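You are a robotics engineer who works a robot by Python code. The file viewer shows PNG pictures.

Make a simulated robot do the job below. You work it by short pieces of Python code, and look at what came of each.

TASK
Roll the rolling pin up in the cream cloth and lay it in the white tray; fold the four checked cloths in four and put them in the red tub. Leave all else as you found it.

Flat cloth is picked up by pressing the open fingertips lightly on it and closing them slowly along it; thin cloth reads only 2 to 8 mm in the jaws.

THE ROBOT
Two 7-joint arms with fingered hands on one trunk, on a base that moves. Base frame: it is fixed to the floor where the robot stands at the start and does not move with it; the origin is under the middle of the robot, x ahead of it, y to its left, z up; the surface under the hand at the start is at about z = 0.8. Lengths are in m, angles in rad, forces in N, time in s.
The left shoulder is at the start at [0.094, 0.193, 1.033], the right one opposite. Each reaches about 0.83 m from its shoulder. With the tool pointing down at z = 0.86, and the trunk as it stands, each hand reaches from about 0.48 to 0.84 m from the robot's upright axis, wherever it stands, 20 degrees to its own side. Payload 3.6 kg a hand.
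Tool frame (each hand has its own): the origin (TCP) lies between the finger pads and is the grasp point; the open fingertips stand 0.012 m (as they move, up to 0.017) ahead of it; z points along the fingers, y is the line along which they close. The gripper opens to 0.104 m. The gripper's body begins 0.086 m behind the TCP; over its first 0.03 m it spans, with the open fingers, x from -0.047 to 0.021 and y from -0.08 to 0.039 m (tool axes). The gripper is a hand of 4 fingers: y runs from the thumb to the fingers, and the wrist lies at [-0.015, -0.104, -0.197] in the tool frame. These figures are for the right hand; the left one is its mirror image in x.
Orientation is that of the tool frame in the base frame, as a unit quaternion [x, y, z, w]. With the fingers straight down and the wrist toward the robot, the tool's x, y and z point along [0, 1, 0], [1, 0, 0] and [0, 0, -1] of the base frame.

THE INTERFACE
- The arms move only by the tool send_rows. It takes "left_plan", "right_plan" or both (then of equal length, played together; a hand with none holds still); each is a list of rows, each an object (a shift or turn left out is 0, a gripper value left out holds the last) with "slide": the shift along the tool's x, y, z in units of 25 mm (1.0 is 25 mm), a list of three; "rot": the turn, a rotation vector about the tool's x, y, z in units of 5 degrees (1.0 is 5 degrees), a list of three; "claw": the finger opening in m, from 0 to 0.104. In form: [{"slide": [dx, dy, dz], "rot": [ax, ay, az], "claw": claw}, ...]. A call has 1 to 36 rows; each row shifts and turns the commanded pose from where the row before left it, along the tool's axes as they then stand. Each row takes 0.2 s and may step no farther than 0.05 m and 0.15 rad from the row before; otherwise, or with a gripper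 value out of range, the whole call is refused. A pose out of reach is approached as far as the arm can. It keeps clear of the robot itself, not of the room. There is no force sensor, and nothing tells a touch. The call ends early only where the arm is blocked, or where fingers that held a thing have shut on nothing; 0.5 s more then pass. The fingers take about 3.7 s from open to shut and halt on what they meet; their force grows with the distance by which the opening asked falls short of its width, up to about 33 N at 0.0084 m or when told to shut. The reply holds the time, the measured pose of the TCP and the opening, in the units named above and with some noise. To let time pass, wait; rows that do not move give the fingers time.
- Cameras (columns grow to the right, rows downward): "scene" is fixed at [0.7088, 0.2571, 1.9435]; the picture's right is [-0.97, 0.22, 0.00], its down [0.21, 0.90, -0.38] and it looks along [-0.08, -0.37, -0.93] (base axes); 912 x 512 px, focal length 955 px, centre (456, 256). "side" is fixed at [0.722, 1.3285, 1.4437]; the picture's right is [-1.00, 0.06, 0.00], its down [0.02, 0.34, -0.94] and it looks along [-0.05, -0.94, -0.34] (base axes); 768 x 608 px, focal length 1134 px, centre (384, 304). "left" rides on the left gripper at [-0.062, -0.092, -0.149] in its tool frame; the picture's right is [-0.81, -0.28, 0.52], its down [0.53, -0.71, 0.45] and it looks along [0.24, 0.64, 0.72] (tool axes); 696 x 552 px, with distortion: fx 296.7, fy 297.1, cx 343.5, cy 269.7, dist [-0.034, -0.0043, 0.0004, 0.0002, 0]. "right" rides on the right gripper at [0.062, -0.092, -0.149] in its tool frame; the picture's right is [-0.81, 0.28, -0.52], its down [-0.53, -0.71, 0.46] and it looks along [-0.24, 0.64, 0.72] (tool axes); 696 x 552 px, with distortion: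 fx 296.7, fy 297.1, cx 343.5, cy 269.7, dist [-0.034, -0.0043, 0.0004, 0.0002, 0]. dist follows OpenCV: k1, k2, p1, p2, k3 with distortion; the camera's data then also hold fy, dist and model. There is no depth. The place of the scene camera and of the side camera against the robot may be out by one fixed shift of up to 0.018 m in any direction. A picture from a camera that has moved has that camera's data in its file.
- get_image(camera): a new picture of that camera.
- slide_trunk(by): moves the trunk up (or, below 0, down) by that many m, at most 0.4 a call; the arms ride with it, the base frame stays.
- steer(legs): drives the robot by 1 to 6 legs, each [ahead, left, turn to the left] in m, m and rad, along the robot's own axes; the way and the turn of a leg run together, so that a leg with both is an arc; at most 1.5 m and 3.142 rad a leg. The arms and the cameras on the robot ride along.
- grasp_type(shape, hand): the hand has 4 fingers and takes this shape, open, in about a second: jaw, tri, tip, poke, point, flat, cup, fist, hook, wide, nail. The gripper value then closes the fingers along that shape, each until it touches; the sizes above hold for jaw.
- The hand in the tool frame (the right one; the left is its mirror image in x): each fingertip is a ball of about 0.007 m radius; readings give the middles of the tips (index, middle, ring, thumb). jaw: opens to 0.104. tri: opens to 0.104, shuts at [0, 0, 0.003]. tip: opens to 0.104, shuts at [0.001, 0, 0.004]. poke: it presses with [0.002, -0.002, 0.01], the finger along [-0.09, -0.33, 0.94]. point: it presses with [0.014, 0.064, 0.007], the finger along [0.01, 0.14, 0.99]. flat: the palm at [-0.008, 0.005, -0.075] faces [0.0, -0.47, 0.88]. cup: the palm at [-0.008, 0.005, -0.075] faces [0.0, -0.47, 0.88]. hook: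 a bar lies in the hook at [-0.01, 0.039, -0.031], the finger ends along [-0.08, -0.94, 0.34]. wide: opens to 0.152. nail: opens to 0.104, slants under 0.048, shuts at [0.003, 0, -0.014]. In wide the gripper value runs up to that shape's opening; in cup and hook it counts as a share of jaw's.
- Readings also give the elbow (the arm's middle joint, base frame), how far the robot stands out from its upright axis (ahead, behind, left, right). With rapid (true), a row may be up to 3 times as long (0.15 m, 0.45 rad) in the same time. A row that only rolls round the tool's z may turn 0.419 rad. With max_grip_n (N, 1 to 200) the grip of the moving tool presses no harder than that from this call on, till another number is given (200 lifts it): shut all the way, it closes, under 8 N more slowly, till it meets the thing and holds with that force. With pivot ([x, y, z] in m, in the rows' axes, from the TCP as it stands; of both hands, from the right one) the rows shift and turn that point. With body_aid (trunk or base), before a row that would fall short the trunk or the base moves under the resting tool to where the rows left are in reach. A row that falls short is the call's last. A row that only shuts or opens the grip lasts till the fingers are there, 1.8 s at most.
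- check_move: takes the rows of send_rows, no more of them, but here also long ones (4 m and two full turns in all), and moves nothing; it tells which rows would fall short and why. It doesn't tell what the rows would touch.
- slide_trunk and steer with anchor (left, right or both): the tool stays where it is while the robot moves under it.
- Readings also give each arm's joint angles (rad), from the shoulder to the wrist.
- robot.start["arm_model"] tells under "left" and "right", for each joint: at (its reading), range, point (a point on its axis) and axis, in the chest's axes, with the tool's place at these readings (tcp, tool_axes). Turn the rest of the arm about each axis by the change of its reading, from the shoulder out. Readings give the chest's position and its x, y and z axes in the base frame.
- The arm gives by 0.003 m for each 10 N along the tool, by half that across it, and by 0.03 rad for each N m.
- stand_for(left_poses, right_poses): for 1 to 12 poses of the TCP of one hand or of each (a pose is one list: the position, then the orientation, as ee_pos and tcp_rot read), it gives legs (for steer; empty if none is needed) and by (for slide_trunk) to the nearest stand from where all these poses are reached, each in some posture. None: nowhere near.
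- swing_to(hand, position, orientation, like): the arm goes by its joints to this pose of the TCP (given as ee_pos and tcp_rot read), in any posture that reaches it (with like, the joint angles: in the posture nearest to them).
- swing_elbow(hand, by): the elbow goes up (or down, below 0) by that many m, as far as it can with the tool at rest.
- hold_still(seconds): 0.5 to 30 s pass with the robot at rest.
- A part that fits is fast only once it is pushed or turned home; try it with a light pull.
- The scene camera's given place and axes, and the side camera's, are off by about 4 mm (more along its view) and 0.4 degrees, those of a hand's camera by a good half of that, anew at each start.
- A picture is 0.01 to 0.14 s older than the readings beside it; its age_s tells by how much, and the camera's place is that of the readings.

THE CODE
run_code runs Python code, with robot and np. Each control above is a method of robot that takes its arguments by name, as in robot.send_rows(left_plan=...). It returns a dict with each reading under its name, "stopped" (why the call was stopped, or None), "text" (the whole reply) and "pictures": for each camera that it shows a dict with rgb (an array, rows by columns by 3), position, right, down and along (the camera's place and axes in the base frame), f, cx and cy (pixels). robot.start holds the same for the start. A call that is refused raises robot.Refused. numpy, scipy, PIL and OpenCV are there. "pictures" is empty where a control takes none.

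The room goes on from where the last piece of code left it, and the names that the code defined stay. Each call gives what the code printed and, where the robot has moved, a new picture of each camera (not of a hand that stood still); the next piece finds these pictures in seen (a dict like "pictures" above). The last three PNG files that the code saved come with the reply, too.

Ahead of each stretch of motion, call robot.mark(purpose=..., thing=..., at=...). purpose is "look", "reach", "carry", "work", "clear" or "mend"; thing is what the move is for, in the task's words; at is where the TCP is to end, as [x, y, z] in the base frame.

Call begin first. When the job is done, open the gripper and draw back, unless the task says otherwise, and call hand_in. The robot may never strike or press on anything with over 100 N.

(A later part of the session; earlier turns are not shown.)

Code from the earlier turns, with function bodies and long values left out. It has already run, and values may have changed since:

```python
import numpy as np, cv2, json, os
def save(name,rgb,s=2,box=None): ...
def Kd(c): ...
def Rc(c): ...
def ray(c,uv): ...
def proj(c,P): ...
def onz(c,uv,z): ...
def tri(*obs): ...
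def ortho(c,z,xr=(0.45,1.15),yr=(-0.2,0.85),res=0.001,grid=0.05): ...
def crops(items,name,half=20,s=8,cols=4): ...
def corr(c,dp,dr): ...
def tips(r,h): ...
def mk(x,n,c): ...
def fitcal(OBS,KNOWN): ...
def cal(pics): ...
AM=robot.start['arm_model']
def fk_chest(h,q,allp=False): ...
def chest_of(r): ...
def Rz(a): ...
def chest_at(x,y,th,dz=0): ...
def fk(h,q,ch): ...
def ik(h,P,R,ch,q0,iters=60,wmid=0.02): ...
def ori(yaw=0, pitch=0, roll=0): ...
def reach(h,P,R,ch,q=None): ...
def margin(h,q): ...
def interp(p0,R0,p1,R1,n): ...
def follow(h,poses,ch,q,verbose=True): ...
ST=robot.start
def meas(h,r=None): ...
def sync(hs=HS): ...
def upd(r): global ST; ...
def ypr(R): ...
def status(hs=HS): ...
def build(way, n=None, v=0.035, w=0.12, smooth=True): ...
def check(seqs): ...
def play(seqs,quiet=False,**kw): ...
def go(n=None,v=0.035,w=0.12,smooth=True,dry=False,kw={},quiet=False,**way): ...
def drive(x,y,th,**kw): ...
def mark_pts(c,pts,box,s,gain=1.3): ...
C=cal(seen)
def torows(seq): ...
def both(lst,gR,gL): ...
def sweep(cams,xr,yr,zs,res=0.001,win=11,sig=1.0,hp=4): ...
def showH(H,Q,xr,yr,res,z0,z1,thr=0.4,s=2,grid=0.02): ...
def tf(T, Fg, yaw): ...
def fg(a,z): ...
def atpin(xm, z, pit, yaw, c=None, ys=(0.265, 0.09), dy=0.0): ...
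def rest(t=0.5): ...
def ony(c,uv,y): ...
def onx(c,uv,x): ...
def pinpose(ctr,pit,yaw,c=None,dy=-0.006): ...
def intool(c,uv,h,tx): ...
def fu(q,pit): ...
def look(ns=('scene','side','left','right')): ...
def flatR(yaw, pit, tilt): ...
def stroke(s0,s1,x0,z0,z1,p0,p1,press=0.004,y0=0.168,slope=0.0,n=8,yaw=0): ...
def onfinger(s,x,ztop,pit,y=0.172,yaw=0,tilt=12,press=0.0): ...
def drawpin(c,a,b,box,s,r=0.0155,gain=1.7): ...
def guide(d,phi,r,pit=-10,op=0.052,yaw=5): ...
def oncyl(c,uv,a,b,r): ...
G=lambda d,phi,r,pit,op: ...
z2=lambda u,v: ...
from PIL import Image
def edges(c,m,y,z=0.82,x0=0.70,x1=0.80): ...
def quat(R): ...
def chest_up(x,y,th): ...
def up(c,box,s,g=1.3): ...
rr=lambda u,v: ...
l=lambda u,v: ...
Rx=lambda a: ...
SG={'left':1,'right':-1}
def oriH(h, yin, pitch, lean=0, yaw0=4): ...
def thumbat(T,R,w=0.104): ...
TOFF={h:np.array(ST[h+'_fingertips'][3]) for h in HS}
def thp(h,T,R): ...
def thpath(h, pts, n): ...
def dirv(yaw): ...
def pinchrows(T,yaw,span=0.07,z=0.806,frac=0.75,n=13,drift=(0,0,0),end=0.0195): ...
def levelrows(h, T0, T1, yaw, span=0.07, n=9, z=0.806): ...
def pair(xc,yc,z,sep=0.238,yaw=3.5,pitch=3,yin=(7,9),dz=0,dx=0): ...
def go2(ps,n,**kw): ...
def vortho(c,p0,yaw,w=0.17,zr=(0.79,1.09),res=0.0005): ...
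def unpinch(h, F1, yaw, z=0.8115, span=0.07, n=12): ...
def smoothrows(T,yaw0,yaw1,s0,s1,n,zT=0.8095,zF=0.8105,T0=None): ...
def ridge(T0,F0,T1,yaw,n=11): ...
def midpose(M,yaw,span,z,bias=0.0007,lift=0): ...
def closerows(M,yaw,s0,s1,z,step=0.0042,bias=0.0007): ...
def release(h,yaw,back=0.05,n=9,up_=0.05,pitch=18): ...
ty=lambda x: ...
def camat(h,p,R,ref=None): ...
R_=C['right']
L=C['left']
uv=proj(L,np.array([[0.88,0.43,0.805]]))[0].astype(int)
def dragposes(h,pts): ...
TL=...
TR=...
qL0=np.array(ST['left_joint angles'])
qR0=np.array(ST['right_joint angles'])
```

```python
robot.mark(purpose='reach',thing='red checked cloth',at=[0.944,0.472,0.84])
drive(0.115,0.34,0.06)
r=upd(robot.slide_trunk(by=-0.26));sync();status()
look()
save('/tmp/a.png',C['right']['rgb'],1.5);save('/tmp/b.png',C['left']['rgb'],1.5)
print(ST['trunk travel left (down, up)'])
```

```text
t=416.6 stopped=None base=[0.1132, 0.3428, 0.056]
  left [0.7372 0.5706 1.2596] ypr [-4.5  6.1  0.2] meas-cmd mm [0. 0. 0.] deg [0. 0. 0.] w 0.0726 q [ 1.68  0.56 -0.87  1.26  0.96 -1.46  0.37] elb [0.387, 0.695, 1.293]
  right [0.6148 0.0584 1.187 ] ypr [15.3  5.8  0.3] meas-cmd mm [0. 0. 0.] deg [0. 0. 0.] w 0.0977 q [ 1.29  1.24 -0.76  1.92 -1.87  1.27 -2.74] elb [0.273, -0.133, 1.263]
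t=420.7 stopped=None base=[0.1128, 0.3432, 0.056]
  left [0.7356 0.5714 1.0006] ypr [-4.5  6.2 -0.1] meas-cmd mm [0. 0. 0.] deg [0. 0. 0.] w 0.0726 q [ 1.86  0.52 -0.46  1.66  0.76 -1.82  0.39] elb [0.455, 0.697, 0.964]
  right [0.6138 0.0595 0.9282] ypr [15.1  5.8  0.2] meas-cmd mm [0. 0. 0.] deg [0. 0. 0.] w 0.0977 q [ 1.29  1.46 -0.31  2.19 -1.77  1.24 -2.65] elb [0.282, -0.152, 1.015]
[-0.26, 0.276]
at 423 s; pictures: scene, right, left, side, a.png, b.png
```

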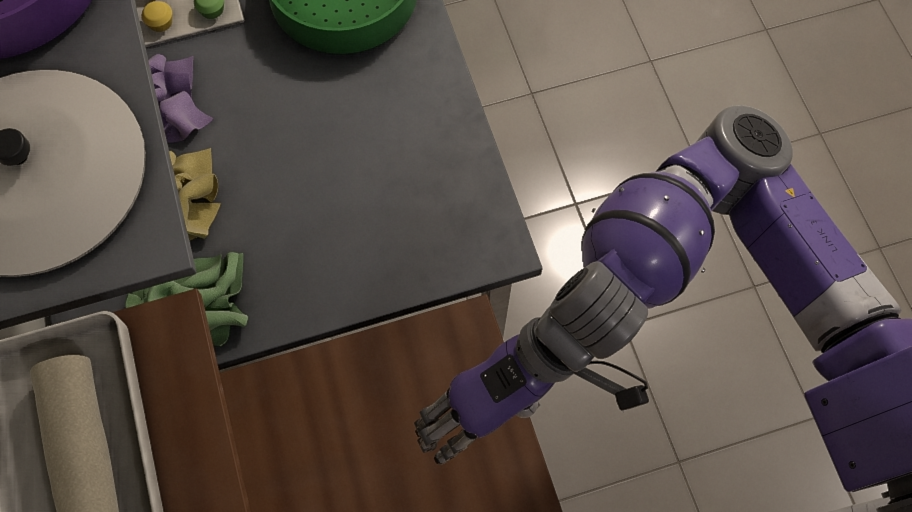

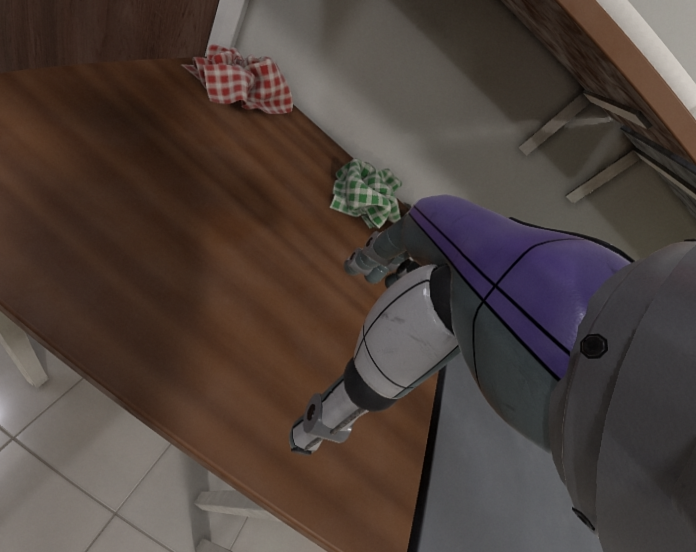

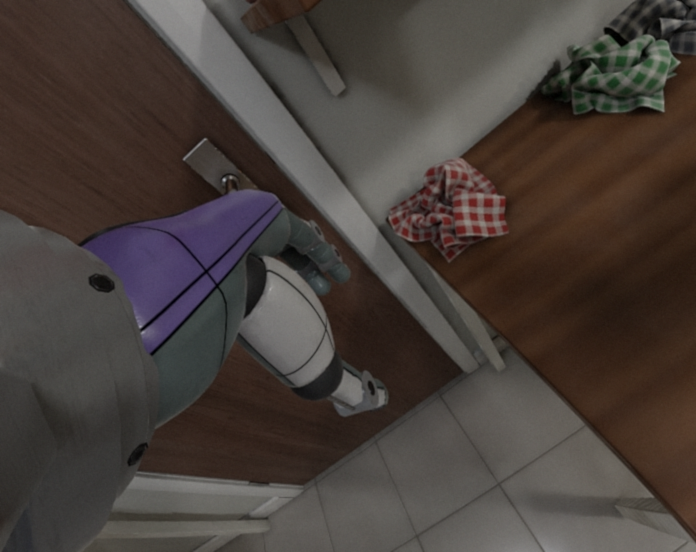

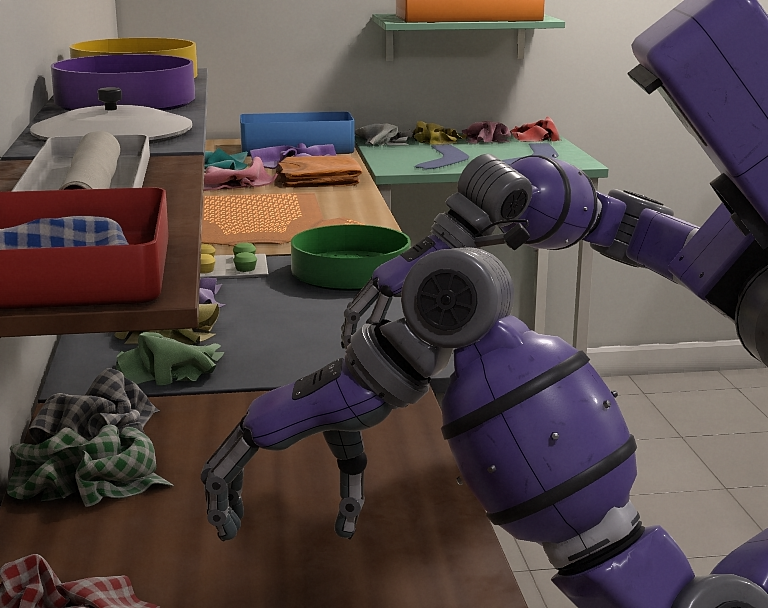

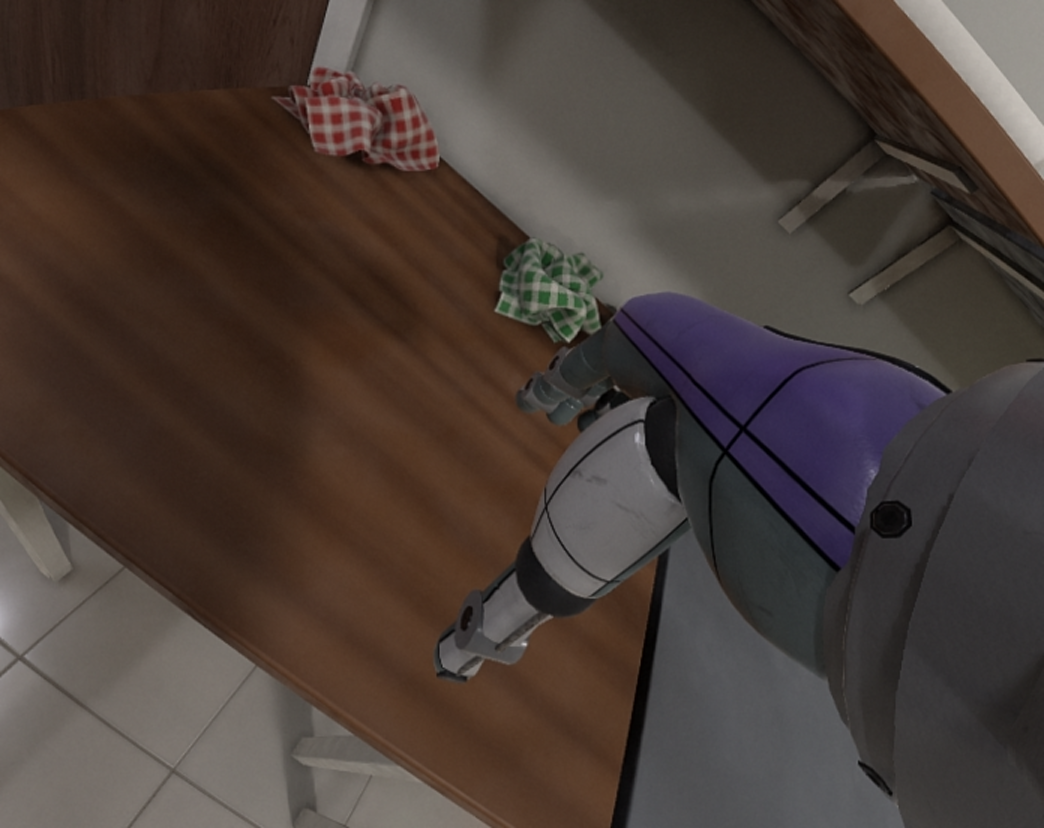

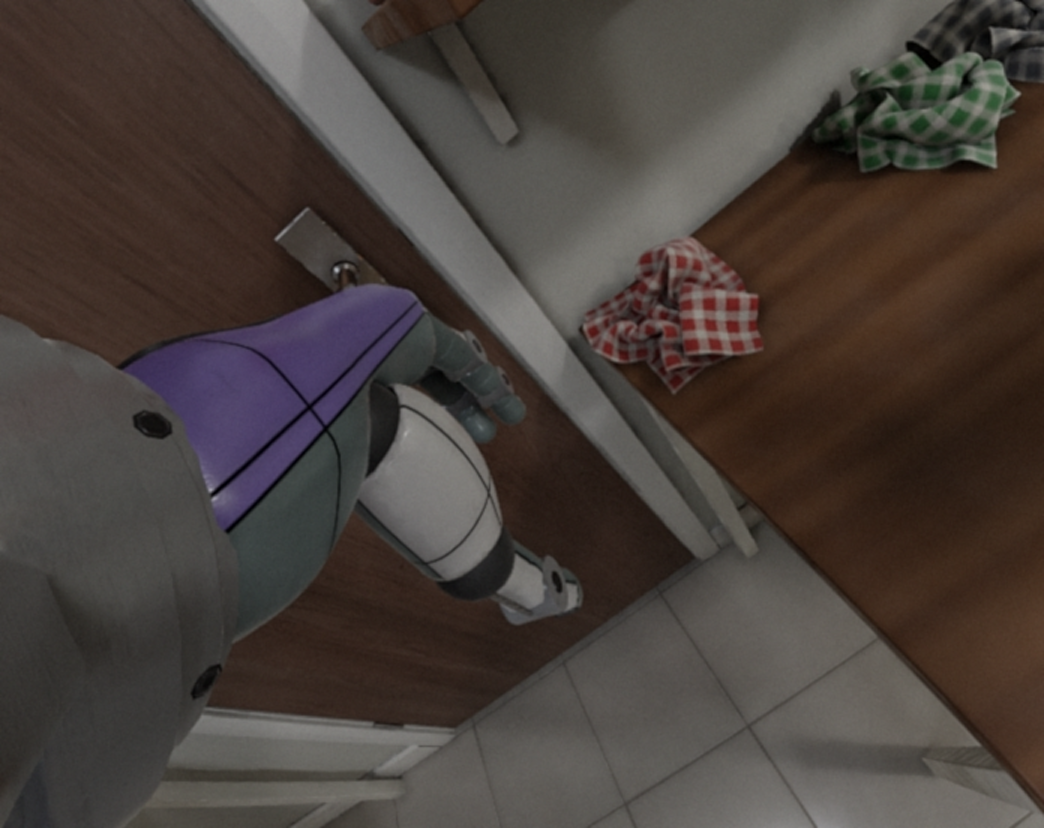

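```python
L=C['left'];R_=C['right']
print('FR',onz(L,(763/1.5,349/1.5),0.803),onz(R_,(315/1.5,150/1.5),0.803))
print('FL',onz(L,(673/1.5,393/1.5),0.803),onz(R_,(272/1.5,97/1.5),0.803))
RL=oriH('left',10,33,17);RR=oriH('right',10,33,17)
aL=np.array([0.897,0.465,0.807]);aR=np.array([0.886,0.399,0.807])
preL=(thp('left',aL+[-0.04,0.002,0.03],RL),RL,0.104);preR=(thp('right',aR+[-0.04,-0.008,0.03],RR),RR,0.104)
midL=((0.80,0.52,0.93),oriH('left',9,20,8),0.104);midR=((0.74,0.25,0.90),oriH('right',10,20,8),0.104)
ch=chest_of(ST)
qL0=np.array(ST['left_joint angles']);qR0=np.array(ST['right_joint angles'])
follow('left',[midL[:2],preL[:2]]+dragposes('left',TL),ch,qL0)
follow('right',[midR[:2],preR[:2]]+dragposes('right',TR),ch,qR0)
s=go(left=[midL,preL],right=[midR,preR],n=[7,8],dry=True)
cl=preL[0]+RL@np.array([-0.062,-0.092,-0.149]);cr=preR[0]+RR@np.array([0.062,-0.092,-0.149]);print(cl,cr)
```

```text
FR [0.8683 0.3936 0.803 ] [0.8695 0.3938 0.803 ]
FL [0.8846 0.4743 0.803 ] [0.8856 0.4738 0.803 ]
  left [0.8  0.52 0.93] err=0.000 worst=0.000 q=[ 1.8   0.66 -0.82  1.67  0.75 -1.19  0.71] min margin 0.81@6 elbow=[0.43 0.73 0.95]
  left [0.907 0.472 0.87 ] err=0.000 worst=0.000 q=[ 1.71  0.39 -0.83  1.2   0.49 -0.67  0.76] min margin 0.79@2 elbow=[0.46 0.65 0.91]
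  left [0.944 0.472 0.84 ] err=0.000 worst=0.000 q=[ 1.78  0.28 -0.89  0.87  0.6  -0.47  0.63] min margin 0.68@2 elbow=[0.48 0.62 0.92]
  left [0.822 0.432 0.838] err=0.000 worst=0.000 q=[ 1.54  0.44 -0.86  1.64  0.21 -1.    0.95] min margin 0.84@2 elbow=[0.43 0.66 0.87]
  left [0.653 0.414 0.824] err=0.000 worst=0.000 q=[ 1.66  0.57 -1.13  2.18  0.38 -1.65  1.18] min margin 0.34@4 elbow=[0.43 0.7  0.9 ]
  right [0.74 0.25 0.9 ] err=0.000 worst=0.000 q=[ 1.93  0.91 -1.19  2.   -2.38  1.08 -2.09] min margin 0.48@5 elbow=[ 0.44 -0.06  0.99]
  right [0.895 0.394 0.869] err=0.001 worst=0.001 q=[ 2.09  0.35 -1.58  1.21 -2.76  0.61 -1.6 ] min margin 0.10@5 elbow=[0.52 0.09 1.  ]
  right [0.931 0.401 0.839] err=0.001 worst=0.001 q=[ 2.04  0.2  -1.58  0.89 -2.72  0.43 -1.68] min margin 0.14@5 elbow=[0.52 0.14 0.98]
  right [0.825 0.295 0.837] err=0.001 worst=0.001 q=[ 1.8   0.68 -1.26  1.68 -2.82  0.85 -1.89] min margin 0.04@5 elbow=[ 0.47 -0.01  0.94]
  right [0.666 0.184 0.823] err=0.000 worst=0.001 q=[ 1.94  1.14 -1.43  2.27 -2.53  1.15 -1.94] min margin 0.25@4 elbow=[ 0.38 -0.11  1.  ]
rows 15 every row is in reach
left fingertips at the last pose, as now bent (base frame): [[0.944, 0.468, 0.889], [0.947, 0.485, 0.885], [0.947, 0.501, 0.882], [0.873, 0.469, 0.844]]
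right fingertips at the last pose, as now bent (base frame): [[0.94, 0.403, 0.896], [0.948, 0.387, 0.892], [0.952, 0.37, 0.892], [0.845, 0.391, 0.836]]
[0.746  0.4517 0.9596] [0.7325 0.3915 0.9586]
at 425 s; pictures: scene, side
```

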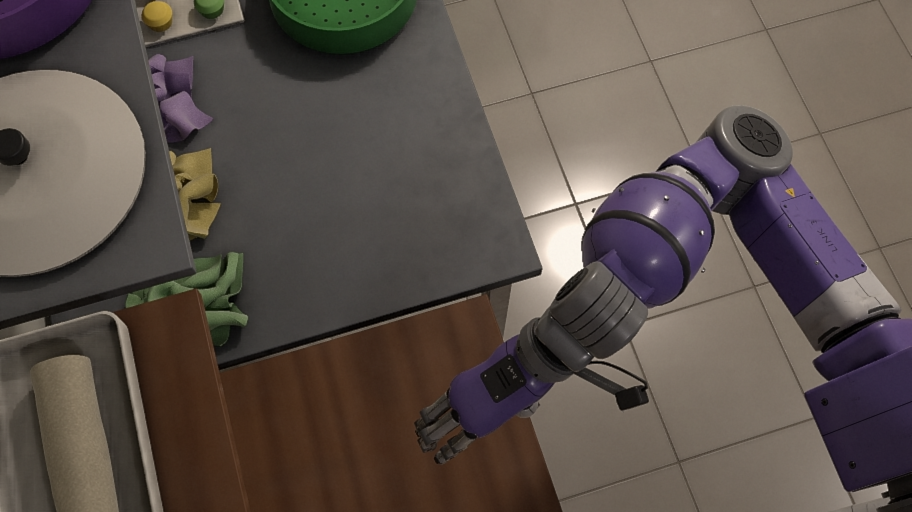

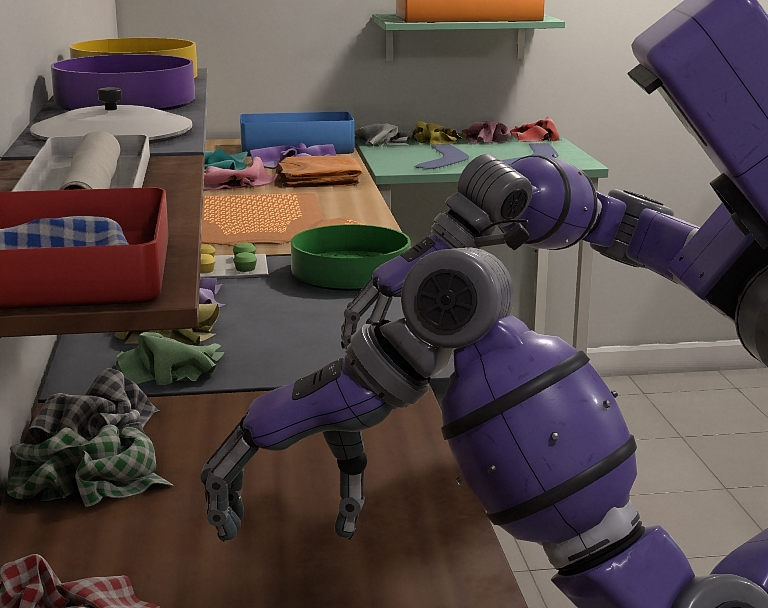

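```python
play(s)
look(('left','right'))
for h in ('left','right'): print(h,tips(ST,h).round(4)[3])
def cropat(c,P,w=70,s=5,g=1.5):
    uv=proj(c,np.array([P]))[0].astype(int);x0=int(np.clip(uv[0]-w,0,c['rgb'].shape[1]-2*w));y0=int(np.clip(uv[1]-w,0,c['rgb'].shape[0]-2*w))
    return up(c,(x0,y0,x0+2*w,y0+2*w),s,g),(x0,y0)
def cropm(c,P,pts=(),w=70,s=5,g=1.5):
    im,(x0,y0)=cropat(c,P,w,s,g);im=im.copy()
    for p in pts:
        u_,v_=proj(c,np.array([p]))[0];cv2.circle(im,(int((u_-x0+0.5)*s),int((v_-y0+0.5)*s)),4,(0,255,0),1)
    return im,(x0,y0)
a,o1=cropm(C['left'],[0.89,0.43,0.81],[aL-[0,0,0.005],aR-[0,0,0.005]],90,4);b,o2=cropm(C['right'],[0.89,0.43,0.81],[aL-[0,0,0.005],aR-[0,0,0.005]],90,4)
Image.fromarray(np.hstack([a,b])).save('/tmp/a.png');print(o1,o2)
```

```text
rows 15
t=430.9 stopped=None base=[0.1128, 0.3432, 0.056]
  left [0.9076 0.4728 0.8692] ypr [  4.7  31.4 -19.9] meas-cmd mm [ 0.2  0.5 -0.7] deg [0.1 0.  0. ] w 0.1025 q [ 1.57  0.22 -0.47  1.2   0.41 -0.76  0.45] elb [0.454, 0.609, 0.873]
  right [0.8939 0.3939 0.8688] ypr [ 3.4 31.5 20. ] meas-cmd mm [-1.2  0.4 -0.1] deg [-0.  -0.1  0.1] w 0.0977 q [ 1.69  0.21 -0.83  1.22 -2.86  0.76 -2.26] elb [0.497, 0.127, 0.896]
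left [0.8587 0.4681 0.8369]
right [0.8448 0.3917 0.836 ]
(352, 304) (169, 293)
at 432 s; pictures: scene, right, left, side, a.png
```

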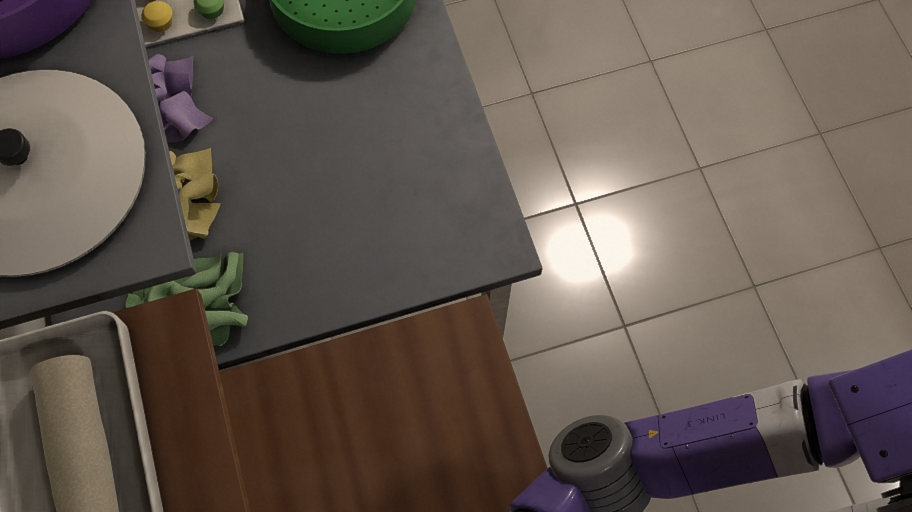

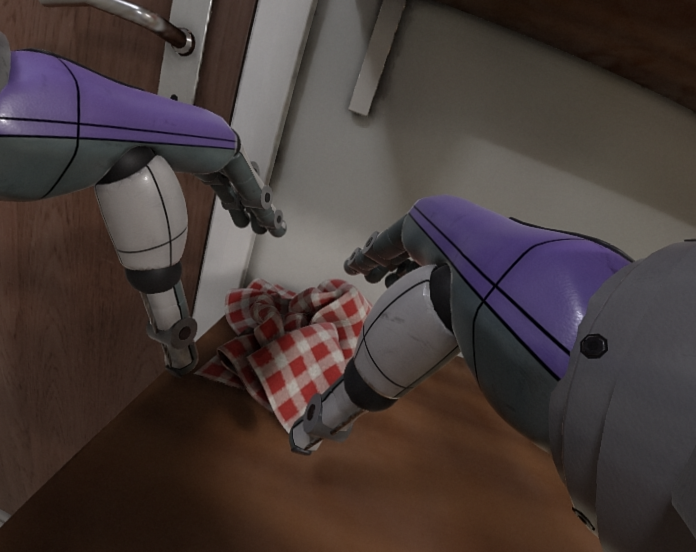

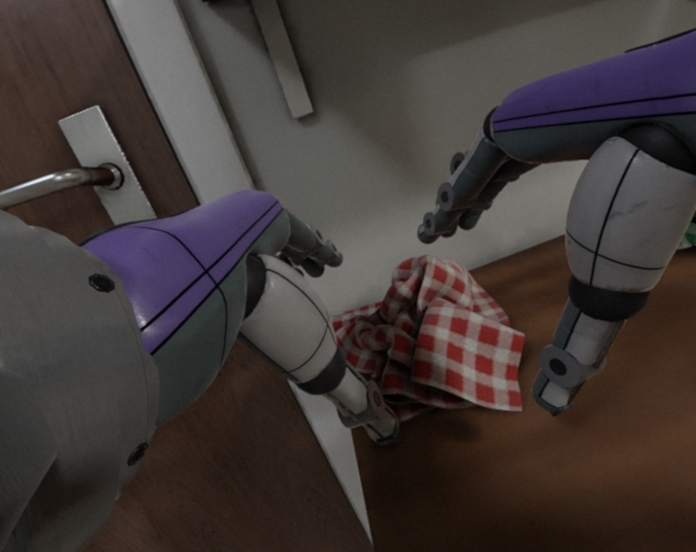

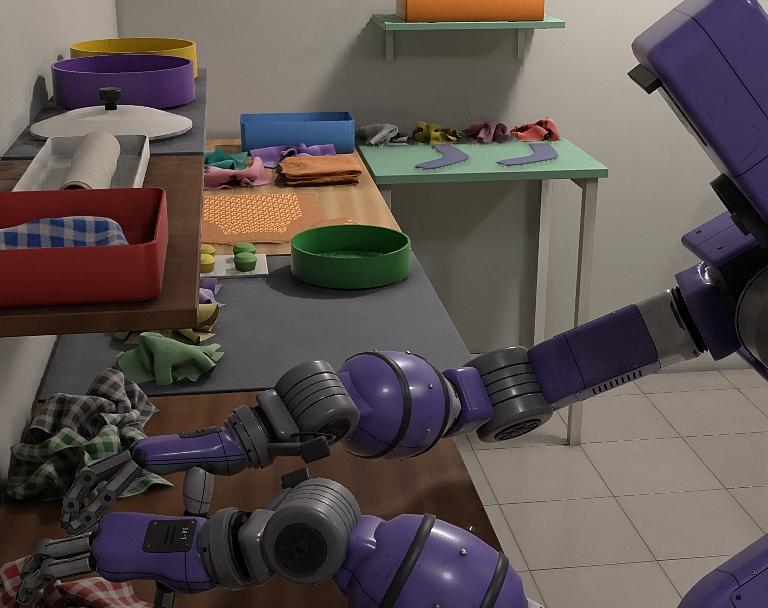

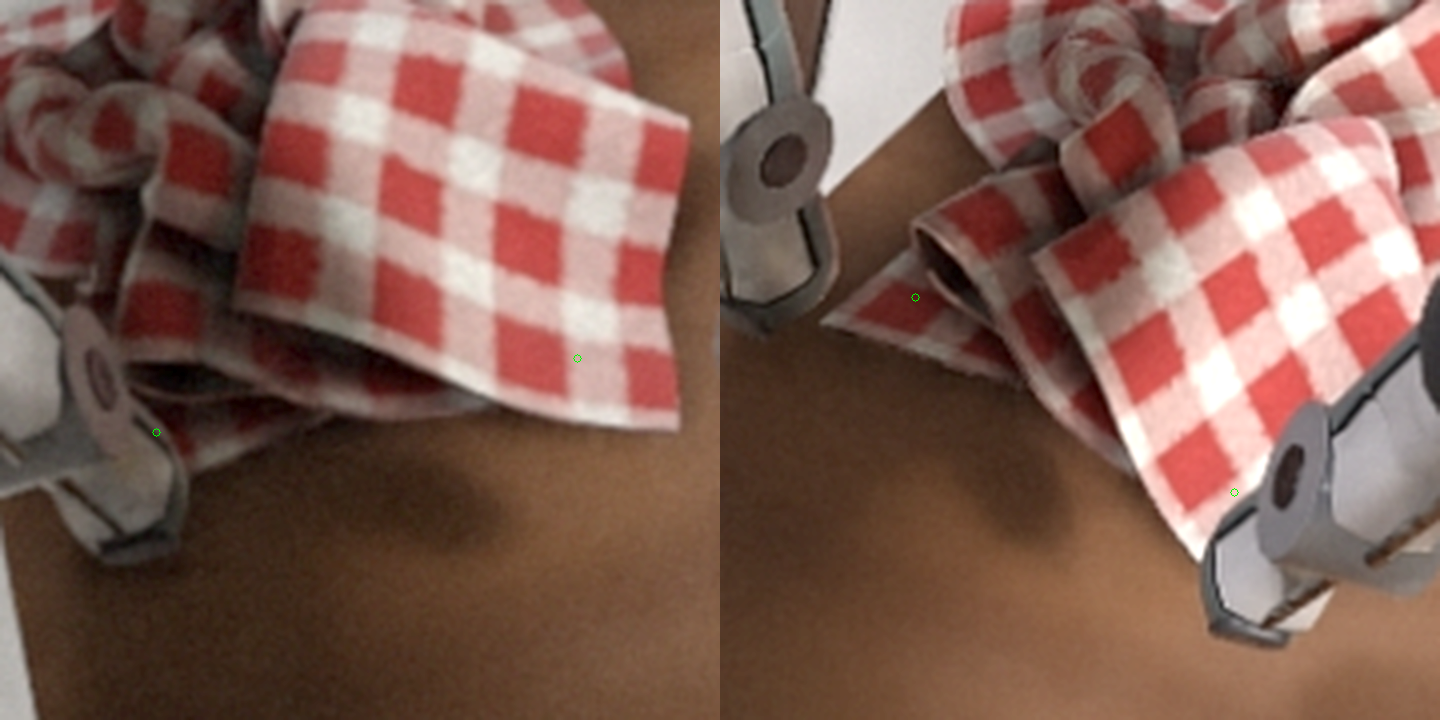

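```python
L=C['left'];R_=C['right']
print('T1 seen',onz(L,(352+495/4,304+405/4),0.803),'T2',onz(L,(352+335/4,304+415/4),0.803))
r=upd(robot.swing_elbow(hand='right',by=0.08));status(['right'])
aL=np.array([0.896,0.4665,0.807]);aR=np.array([0.884,0.397,0.807])
RR2=oriH('right',10,31,17)
s=go(left=[(thp('left',aL+[-0.011,0.001,0.007],RL),RL),(thp('left',aL+[-0.001,0,0.004],RL),RL),(thp('left',aL,RL),RL)],
     right=[(thp('right',aR+[-0.008,-0.001,0.014],RR2),RR2),(thp('right',aR+[0,0,0.006],RR2),RR2),(thp('right',aR,RR2),RR2)],n=[4,2,2],dry=True)
```

```text
T1 seen [0.8811 0.4142 0.803 ] T2 [0.8883 0.4368 0.803 ]
t=435.8 stopped=None base=[0.1128, 0.3432, 0.056]
  right [0.8937 0.3941 0.8687] ypr [ 3.4 31.5 20. ] meas-cmd mm [-1.4  0.6 -0.2] deg [-0.  -0.1  0.1] w 0.0977 q [ 2.    0.35 -1.43  1.22 -2.78  0.65 -1.73] elb [0.517, 0.091, 0.974]
rows 8 every row is in reach
left fingertips at the last pose, as now bent (base frame): [[0.996, 0.469, 0.868], [1.0, 0.485, 0.863], [1.001, 0.503, 0.862], [0.897, 0.467, 0.807]]
right fingertips at the last pose, as now bent (base frame): [[0.98, 0.411, 0.862], [0.988, 0.394, 0.859], [0.991, 0.378, 0.859], [0.883, 0.397, 0.807]]
at 437 s; pictures: scene, side
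```

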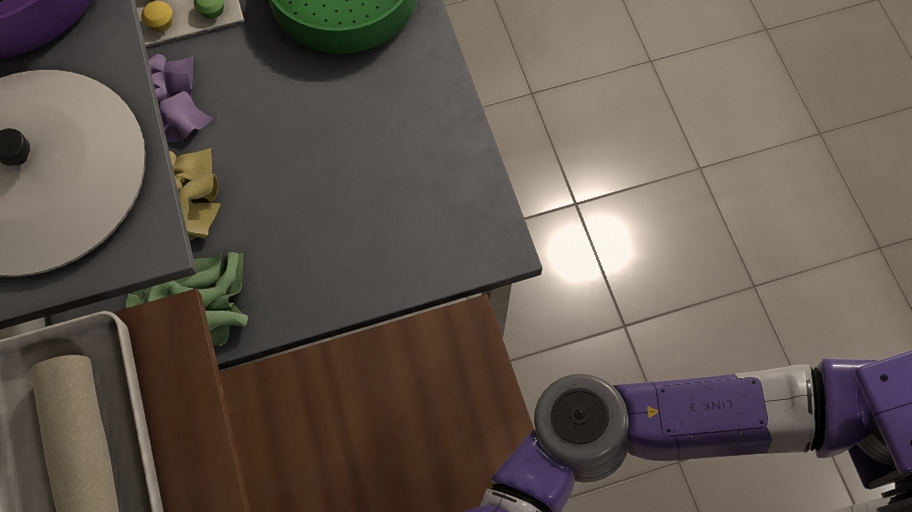

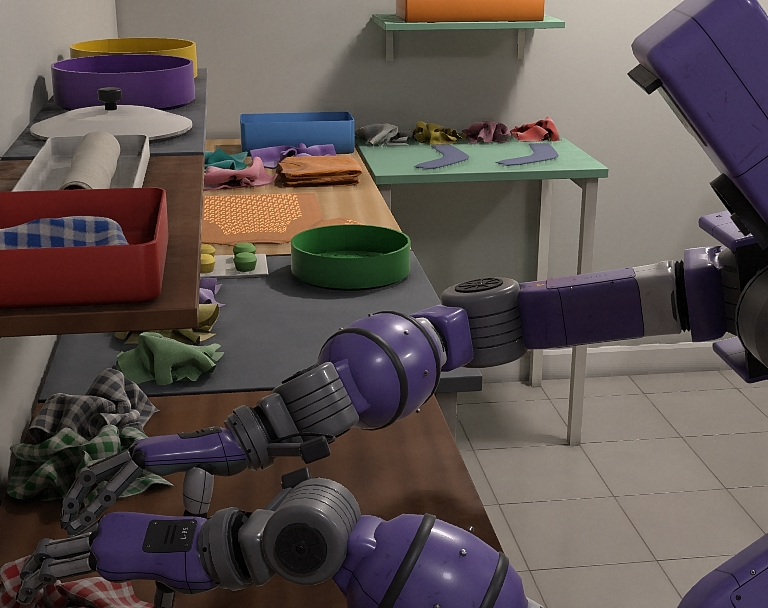

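```python
aR=np.array([0.8835,0.3958,0.807])
go(left=[(thp('left',aL+[-0.011,0.001,0.007],RL),RL),(thp('left',aL+[-0.001,0,0.004],RL),RL),(thp('left',aL,RL),RL)],
     right=[(thp('right',aR+[-0.008,-0.001,0.014],RR2),RR2),(thp('right',aR+[0,0,0.006],RR2),RR2),(thp('right',aR,RR2),RR2)],n=[4,2,2])
look(('left','right'))
for h in ('left','right'): print(h,tips(ST,h).round(4)[3])
a,o1=cropm(C['left'],[0.89,0.43,0.81],[],120,3);b,o2=cropm(C['right'],[0.89,0.43,0.81],[],120,3)
Image.fromarray(np.hstack([a,b])).save('/tmp/a.png');print(o1,o2)
```

```text
rows 8
t=440.6 stopped=None base=[0.1128, 0.3432, 0.058]
  left [0.9461 0.4719 0.8426] ypr [  4.6  31.2 -19.9] meas-cmd mm [-0.3  0.1  2.7] deg [ 0.1  0.2 -0.1] w 0.1025 q [ 1.69  0.14 -0.5   0.85  0.51 -0.56  0.32] elb [0.475, 0.585, 0.902]
  right [0.9312 0.3997 0.8396] ypr [ 4.4 29.6 19.5] meas-cmd mm [-2.4  0.6  2.3] deg [-0.1 -0.1  0.3] w 0.0983 q [ 2.01  0.2  -1.49  0.86 -2.6   0.44 -1.88] elb [0.5241, 0.139, 0.976]
left [0.8963 0.4675 0.8101]
right [0.8809 0.3962 0.8097]
(339, 291) (130, 269)
at 441 s; pictures: scene, right, left, side, a.png
```

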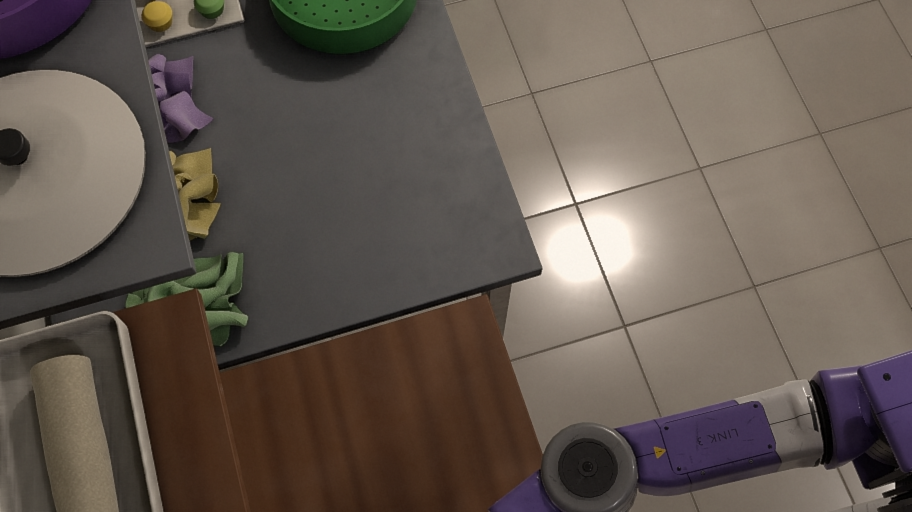

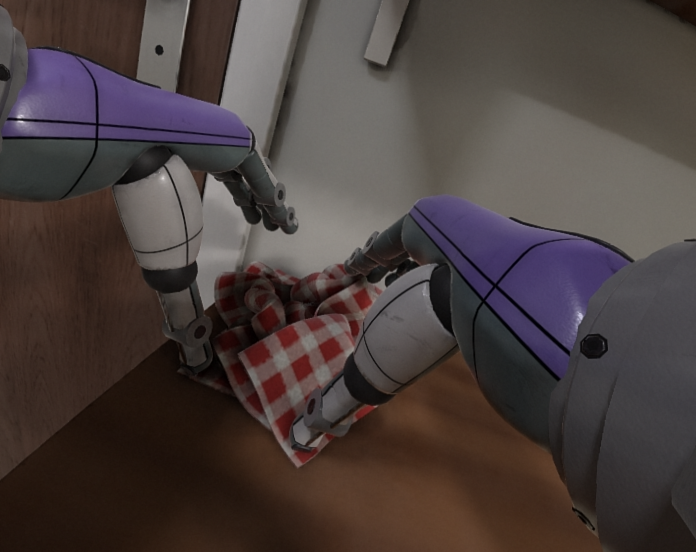

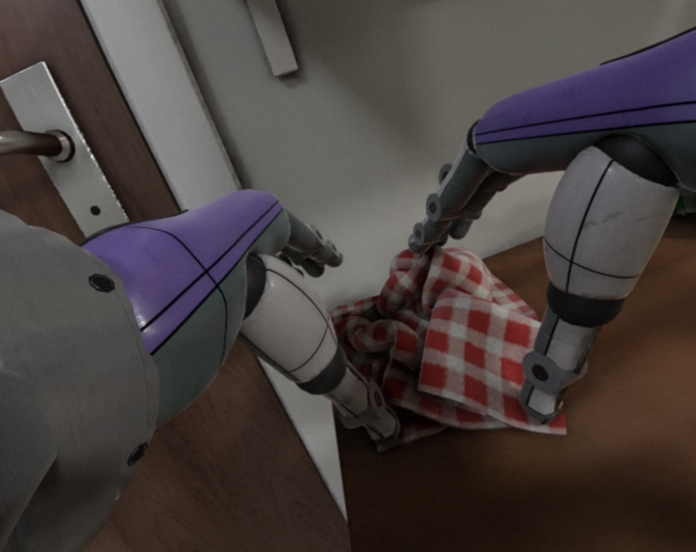

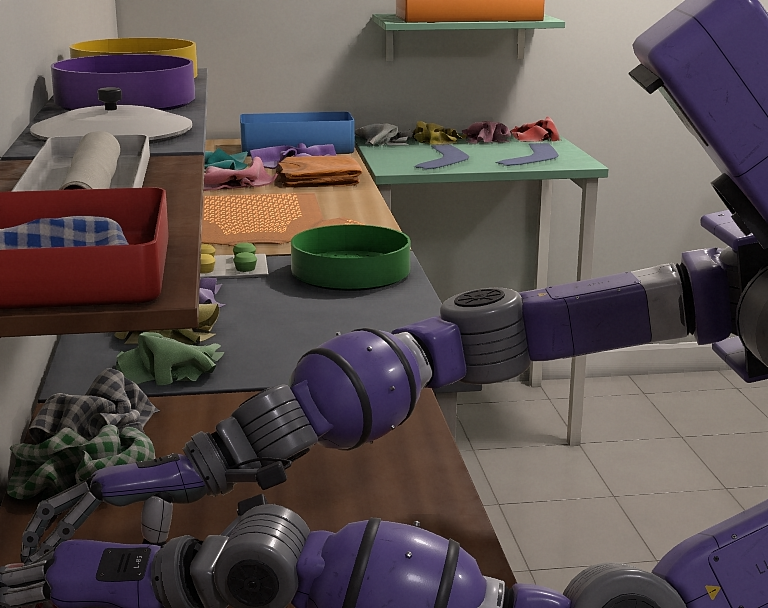

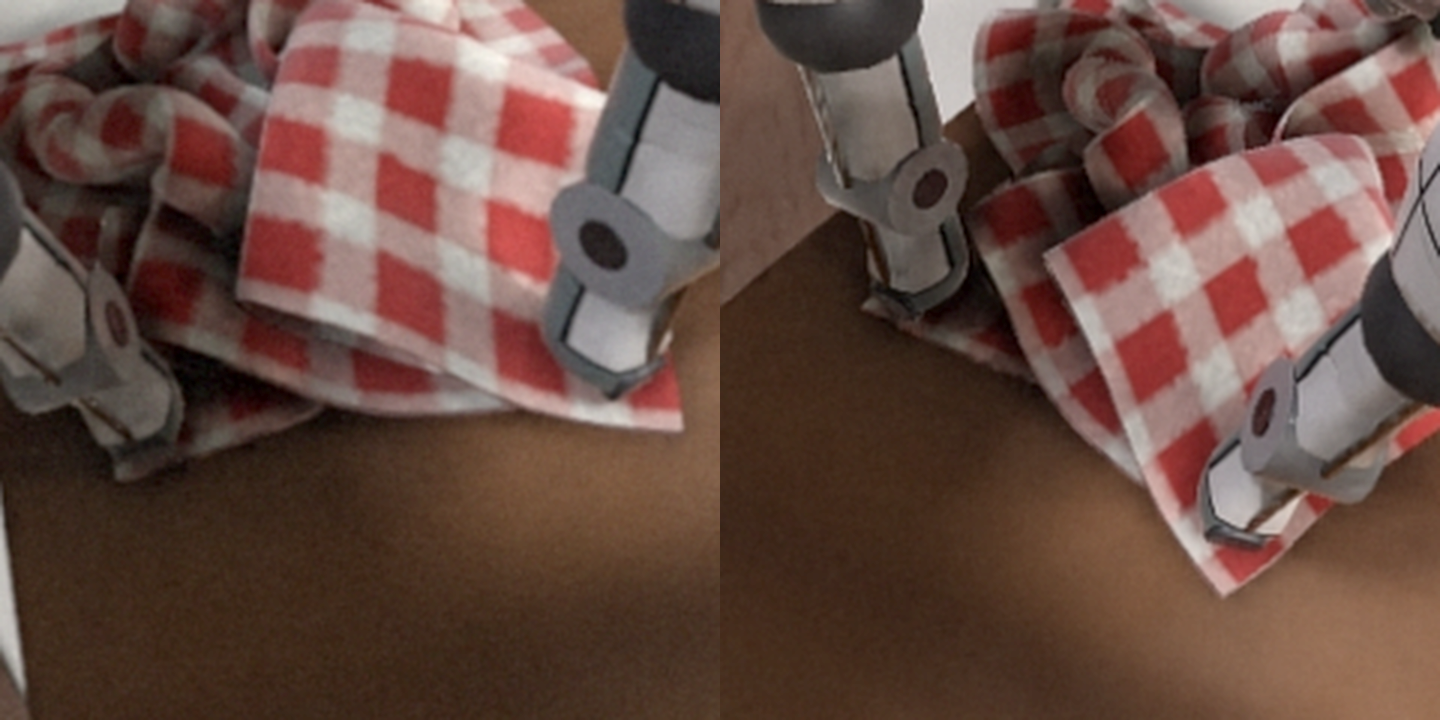

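```python
robot.mark(purpose='work',thing='red checked cloth',at=[0.653,0.414,0.824])
RL1=oriH('left',8,29,10);RR1=oriH('right',8,26,11)
pl=thpath('left',[(aL,RL),((0.835,0.447,0.807),oriH('left',9,31,13)),((0.765,0.425,0.807),RL1)],[5,5])
pr=thpath('right',[(aR,RR2),((0.83,0.345,0.807),oriH('right',9,29,14)),((0.773,0.275,0.807),RR1)],[5,5])
s=go(left=pl,right=pr,n=[1]*10,smooth=False,dry=True)
play(s)
look(('left','right','side'))
for h in ('left','right'): print(h,tips(ST,h).round(4)[3])
save('/tmp/a.png',C['right']['rgb'],1.5);save('/tmp/b.png',C['left']['rgb'],1.5)
```

```text
rows 10 every row is in reach
left fingertips at the last pose, as now bent (base frame): [[0.868, 0.422, 0.862], [0.872, 0.439, 0.859], [0.872, 0.456, 0.86], [0.765, 0.426, 0.806]]
right fingertips at the last pose, as now bent (base frame): [[0.873, 0.293, 0.854], [0.88, 0.277, 0.853], [0.883, 0.26, 0.854], [0.773, 0.275, 0.807]]
rows 10
t=443.2 stopped=None base=[0.1128, 0.3432, 0.056]
  left [0.8163 0.4276 0.838 ] ypr [  1.4  28.5 -11.4] meas-cmd mm [-0.8  0.4  0.5] deg [-0.   0.  -0.1] w 0.0926 q [ 1.37  0.24 -0.56  1.65  0.15 -1.08  0.64] elb [0.414, 0.611, 0.822]
  right [0.8231 0.2816 0.8357] ypr [ 6.6 25.5 12.4] meas-cmd mm [-1.7  0.6  2. ] deg [0.2 0.  0. ] w 0.1027 q [ 1.98  0.73 -1.48  1.66 -2.67  0.77 -1.81] elb [0.472, -0.019, 0.979]
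left [0.7692 0.4248 0.8115]
right [0.7702 0.2736 0.8087]
at 445 s; pictures: scene, right, left, side, a.png, b.png
```

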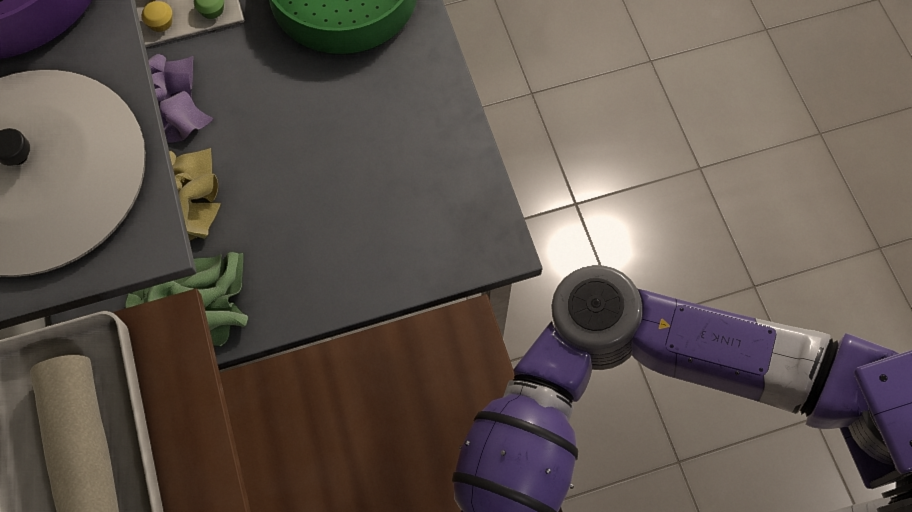

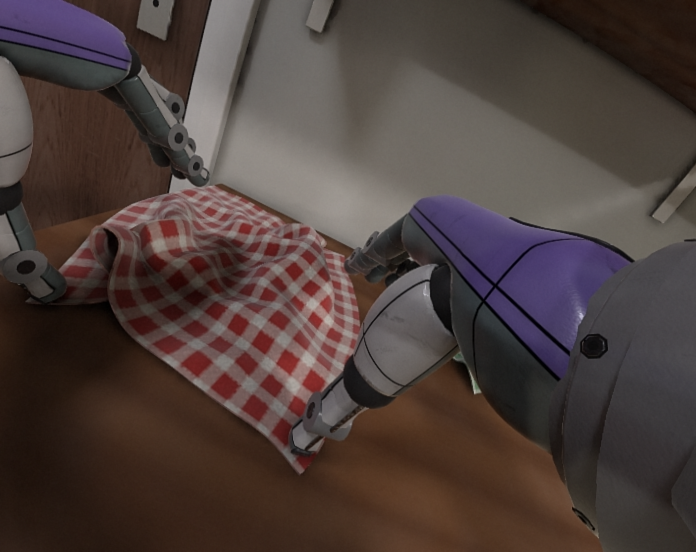

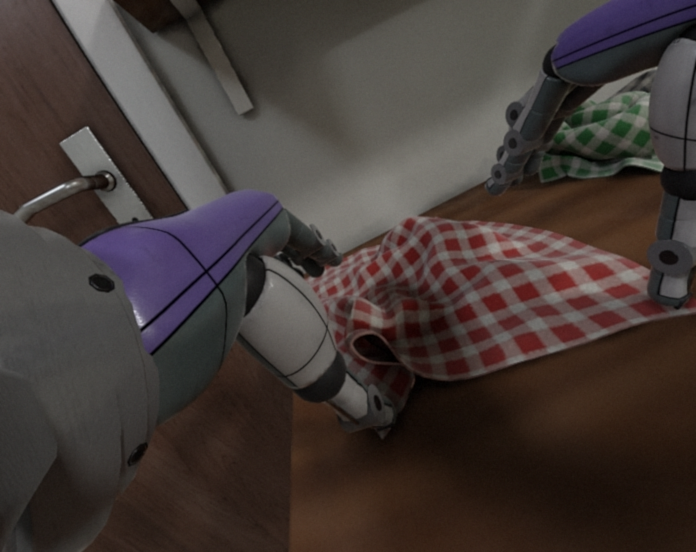

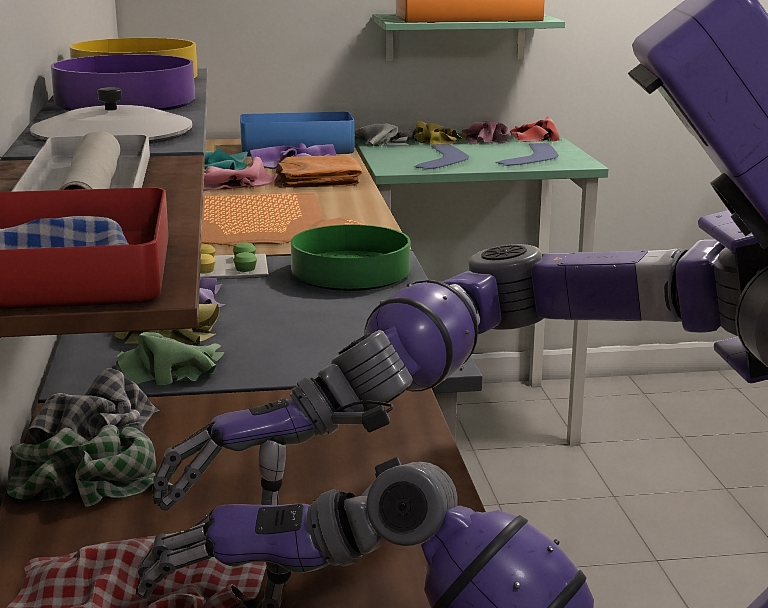

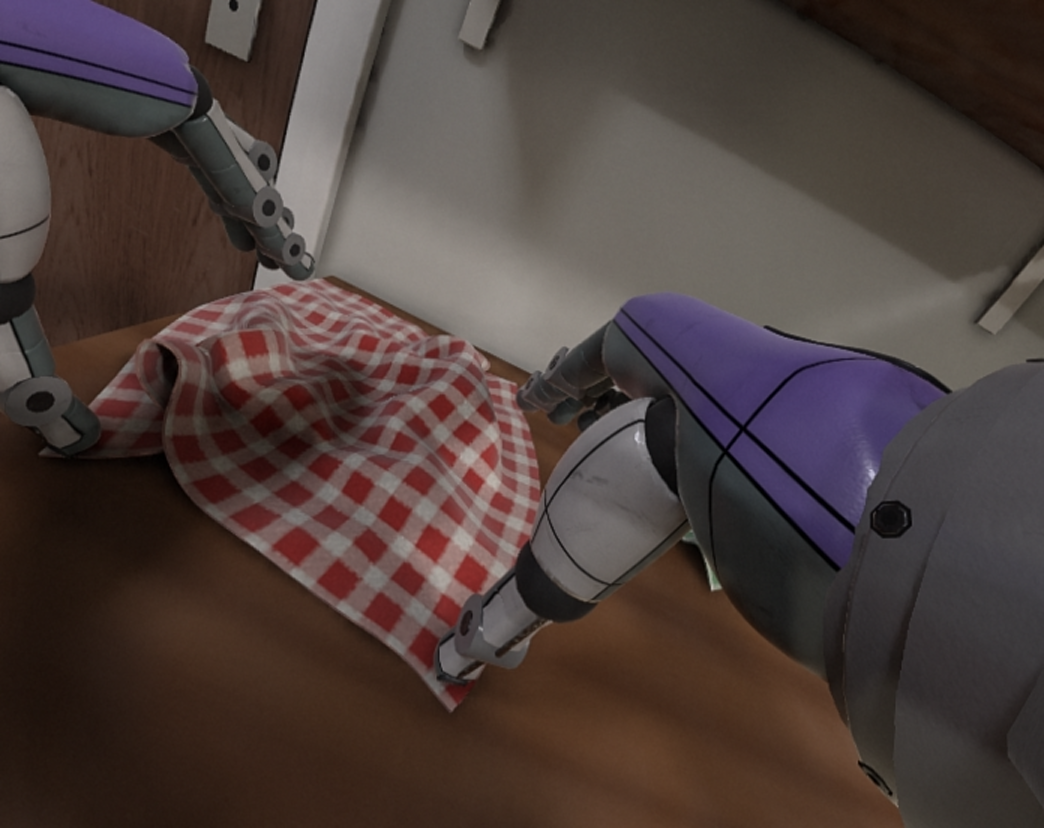

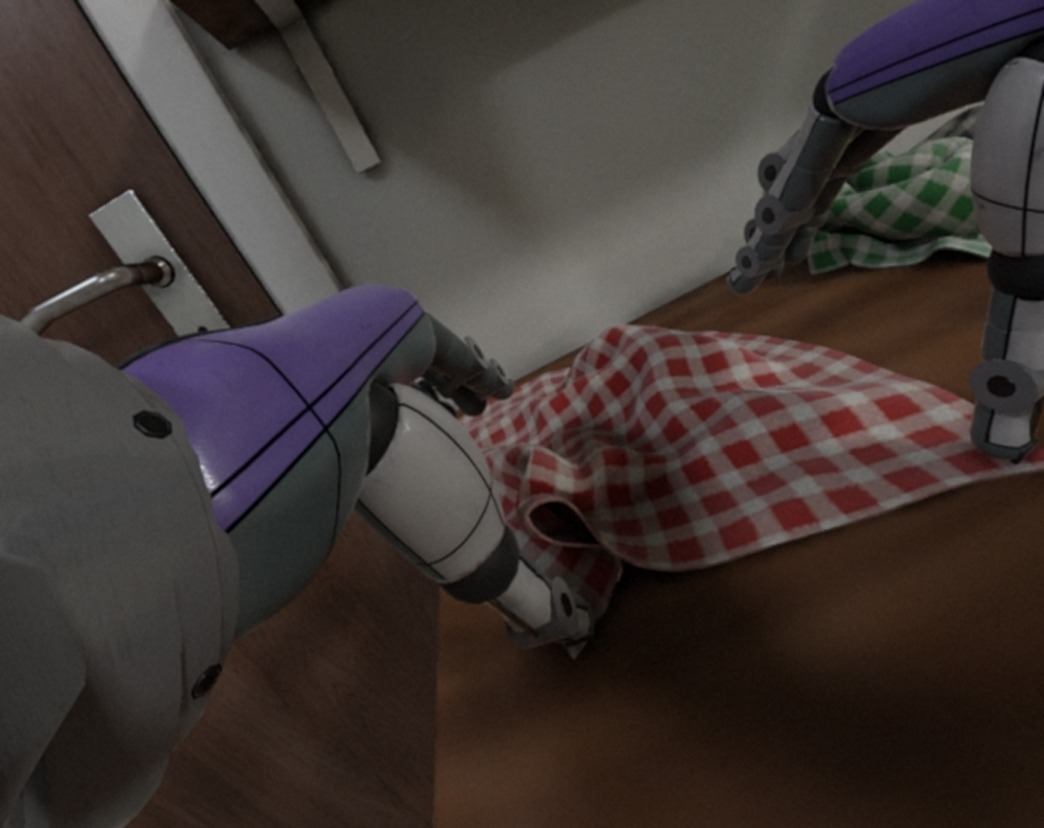

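```python
RL2=oriH('left',5,15,2);RR3=oriH('right',5,14,0)
pl=thpath('left',[((0.765,0.425,0.807),RL1),((0.69,0.428,0.8065),oriH('left',6,22,6)),((0.592,0.423,0.8065),RL2)],[5,6])
pr=thpath('right',[((0.773,0.275,0.807),RR1),((0.705,0.205,0.807),oriH('right',6,20,6)),((0.608,0.176,0.807),RR3)],[5,6])
s=go(left=pl,right=pr,n=[1]*11,smooth=False,dry=True)
play(s)
look(('left','right','side'))
for h in ('left','right'): print(h,tips(ST,h).round(4)[3])
Image.fromarray(np.clip(np.hstack([ortho(C[k],0.803,(0.53,1.03),(0.08,0.52),0.0009) for k in ('left','right','side')])*1.4,0,255).astype(np.uint8)).save('/tmp/a.png')
```

```text
rows 11 every row is in reach
left fingertips at the last pose, as now bent (base frame): [[0.705, 0.417, 0.835], [0.708, 0.434, 0.834], [0.708, 0.451, 0.838], [0.598, 0.423, 0.807]]
right fingertips at the last pose, as now bent (base frame): [[0.715, 0.199, 0.832], [0.721, 0.182, 0.833], [0.725, 0.166, 0.837], [0.606, 0.175, 0.806]]
rows 11
t=450.1 stopped=None base=[0.1128, 0.3432, 0.056]
  left [0.6497 0.4243 0.8253] ypr [-0.3 14.7 -2.2] meas-cmd mm [-0.1  1.2  1.3] deg [-0.1  0.3  0.1] w 0.0931 q [ 1.22  0.3  -0.63  2.22  0.11 -1.74  0.7 ] elb [0.378, 0.624, 0.794]
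  right [0.6626 0.1851 0.8238] ypr [ 9.3 13.8  0.1] meas-cmd mm [-1.1 -0.   1.1] deg [0.1 0.2 0.3] w 0.0917 q [ 2.05  1.15 -1.56  2.27 -2.52  1.12 -1.89] elb [0.384, -0.11, 1.01]
left [0.5996 0.4233 0.8091]
right [0.6119 0.1779 0.8092]
at 452 s; pictures: scene, right, left, side, a.png
```

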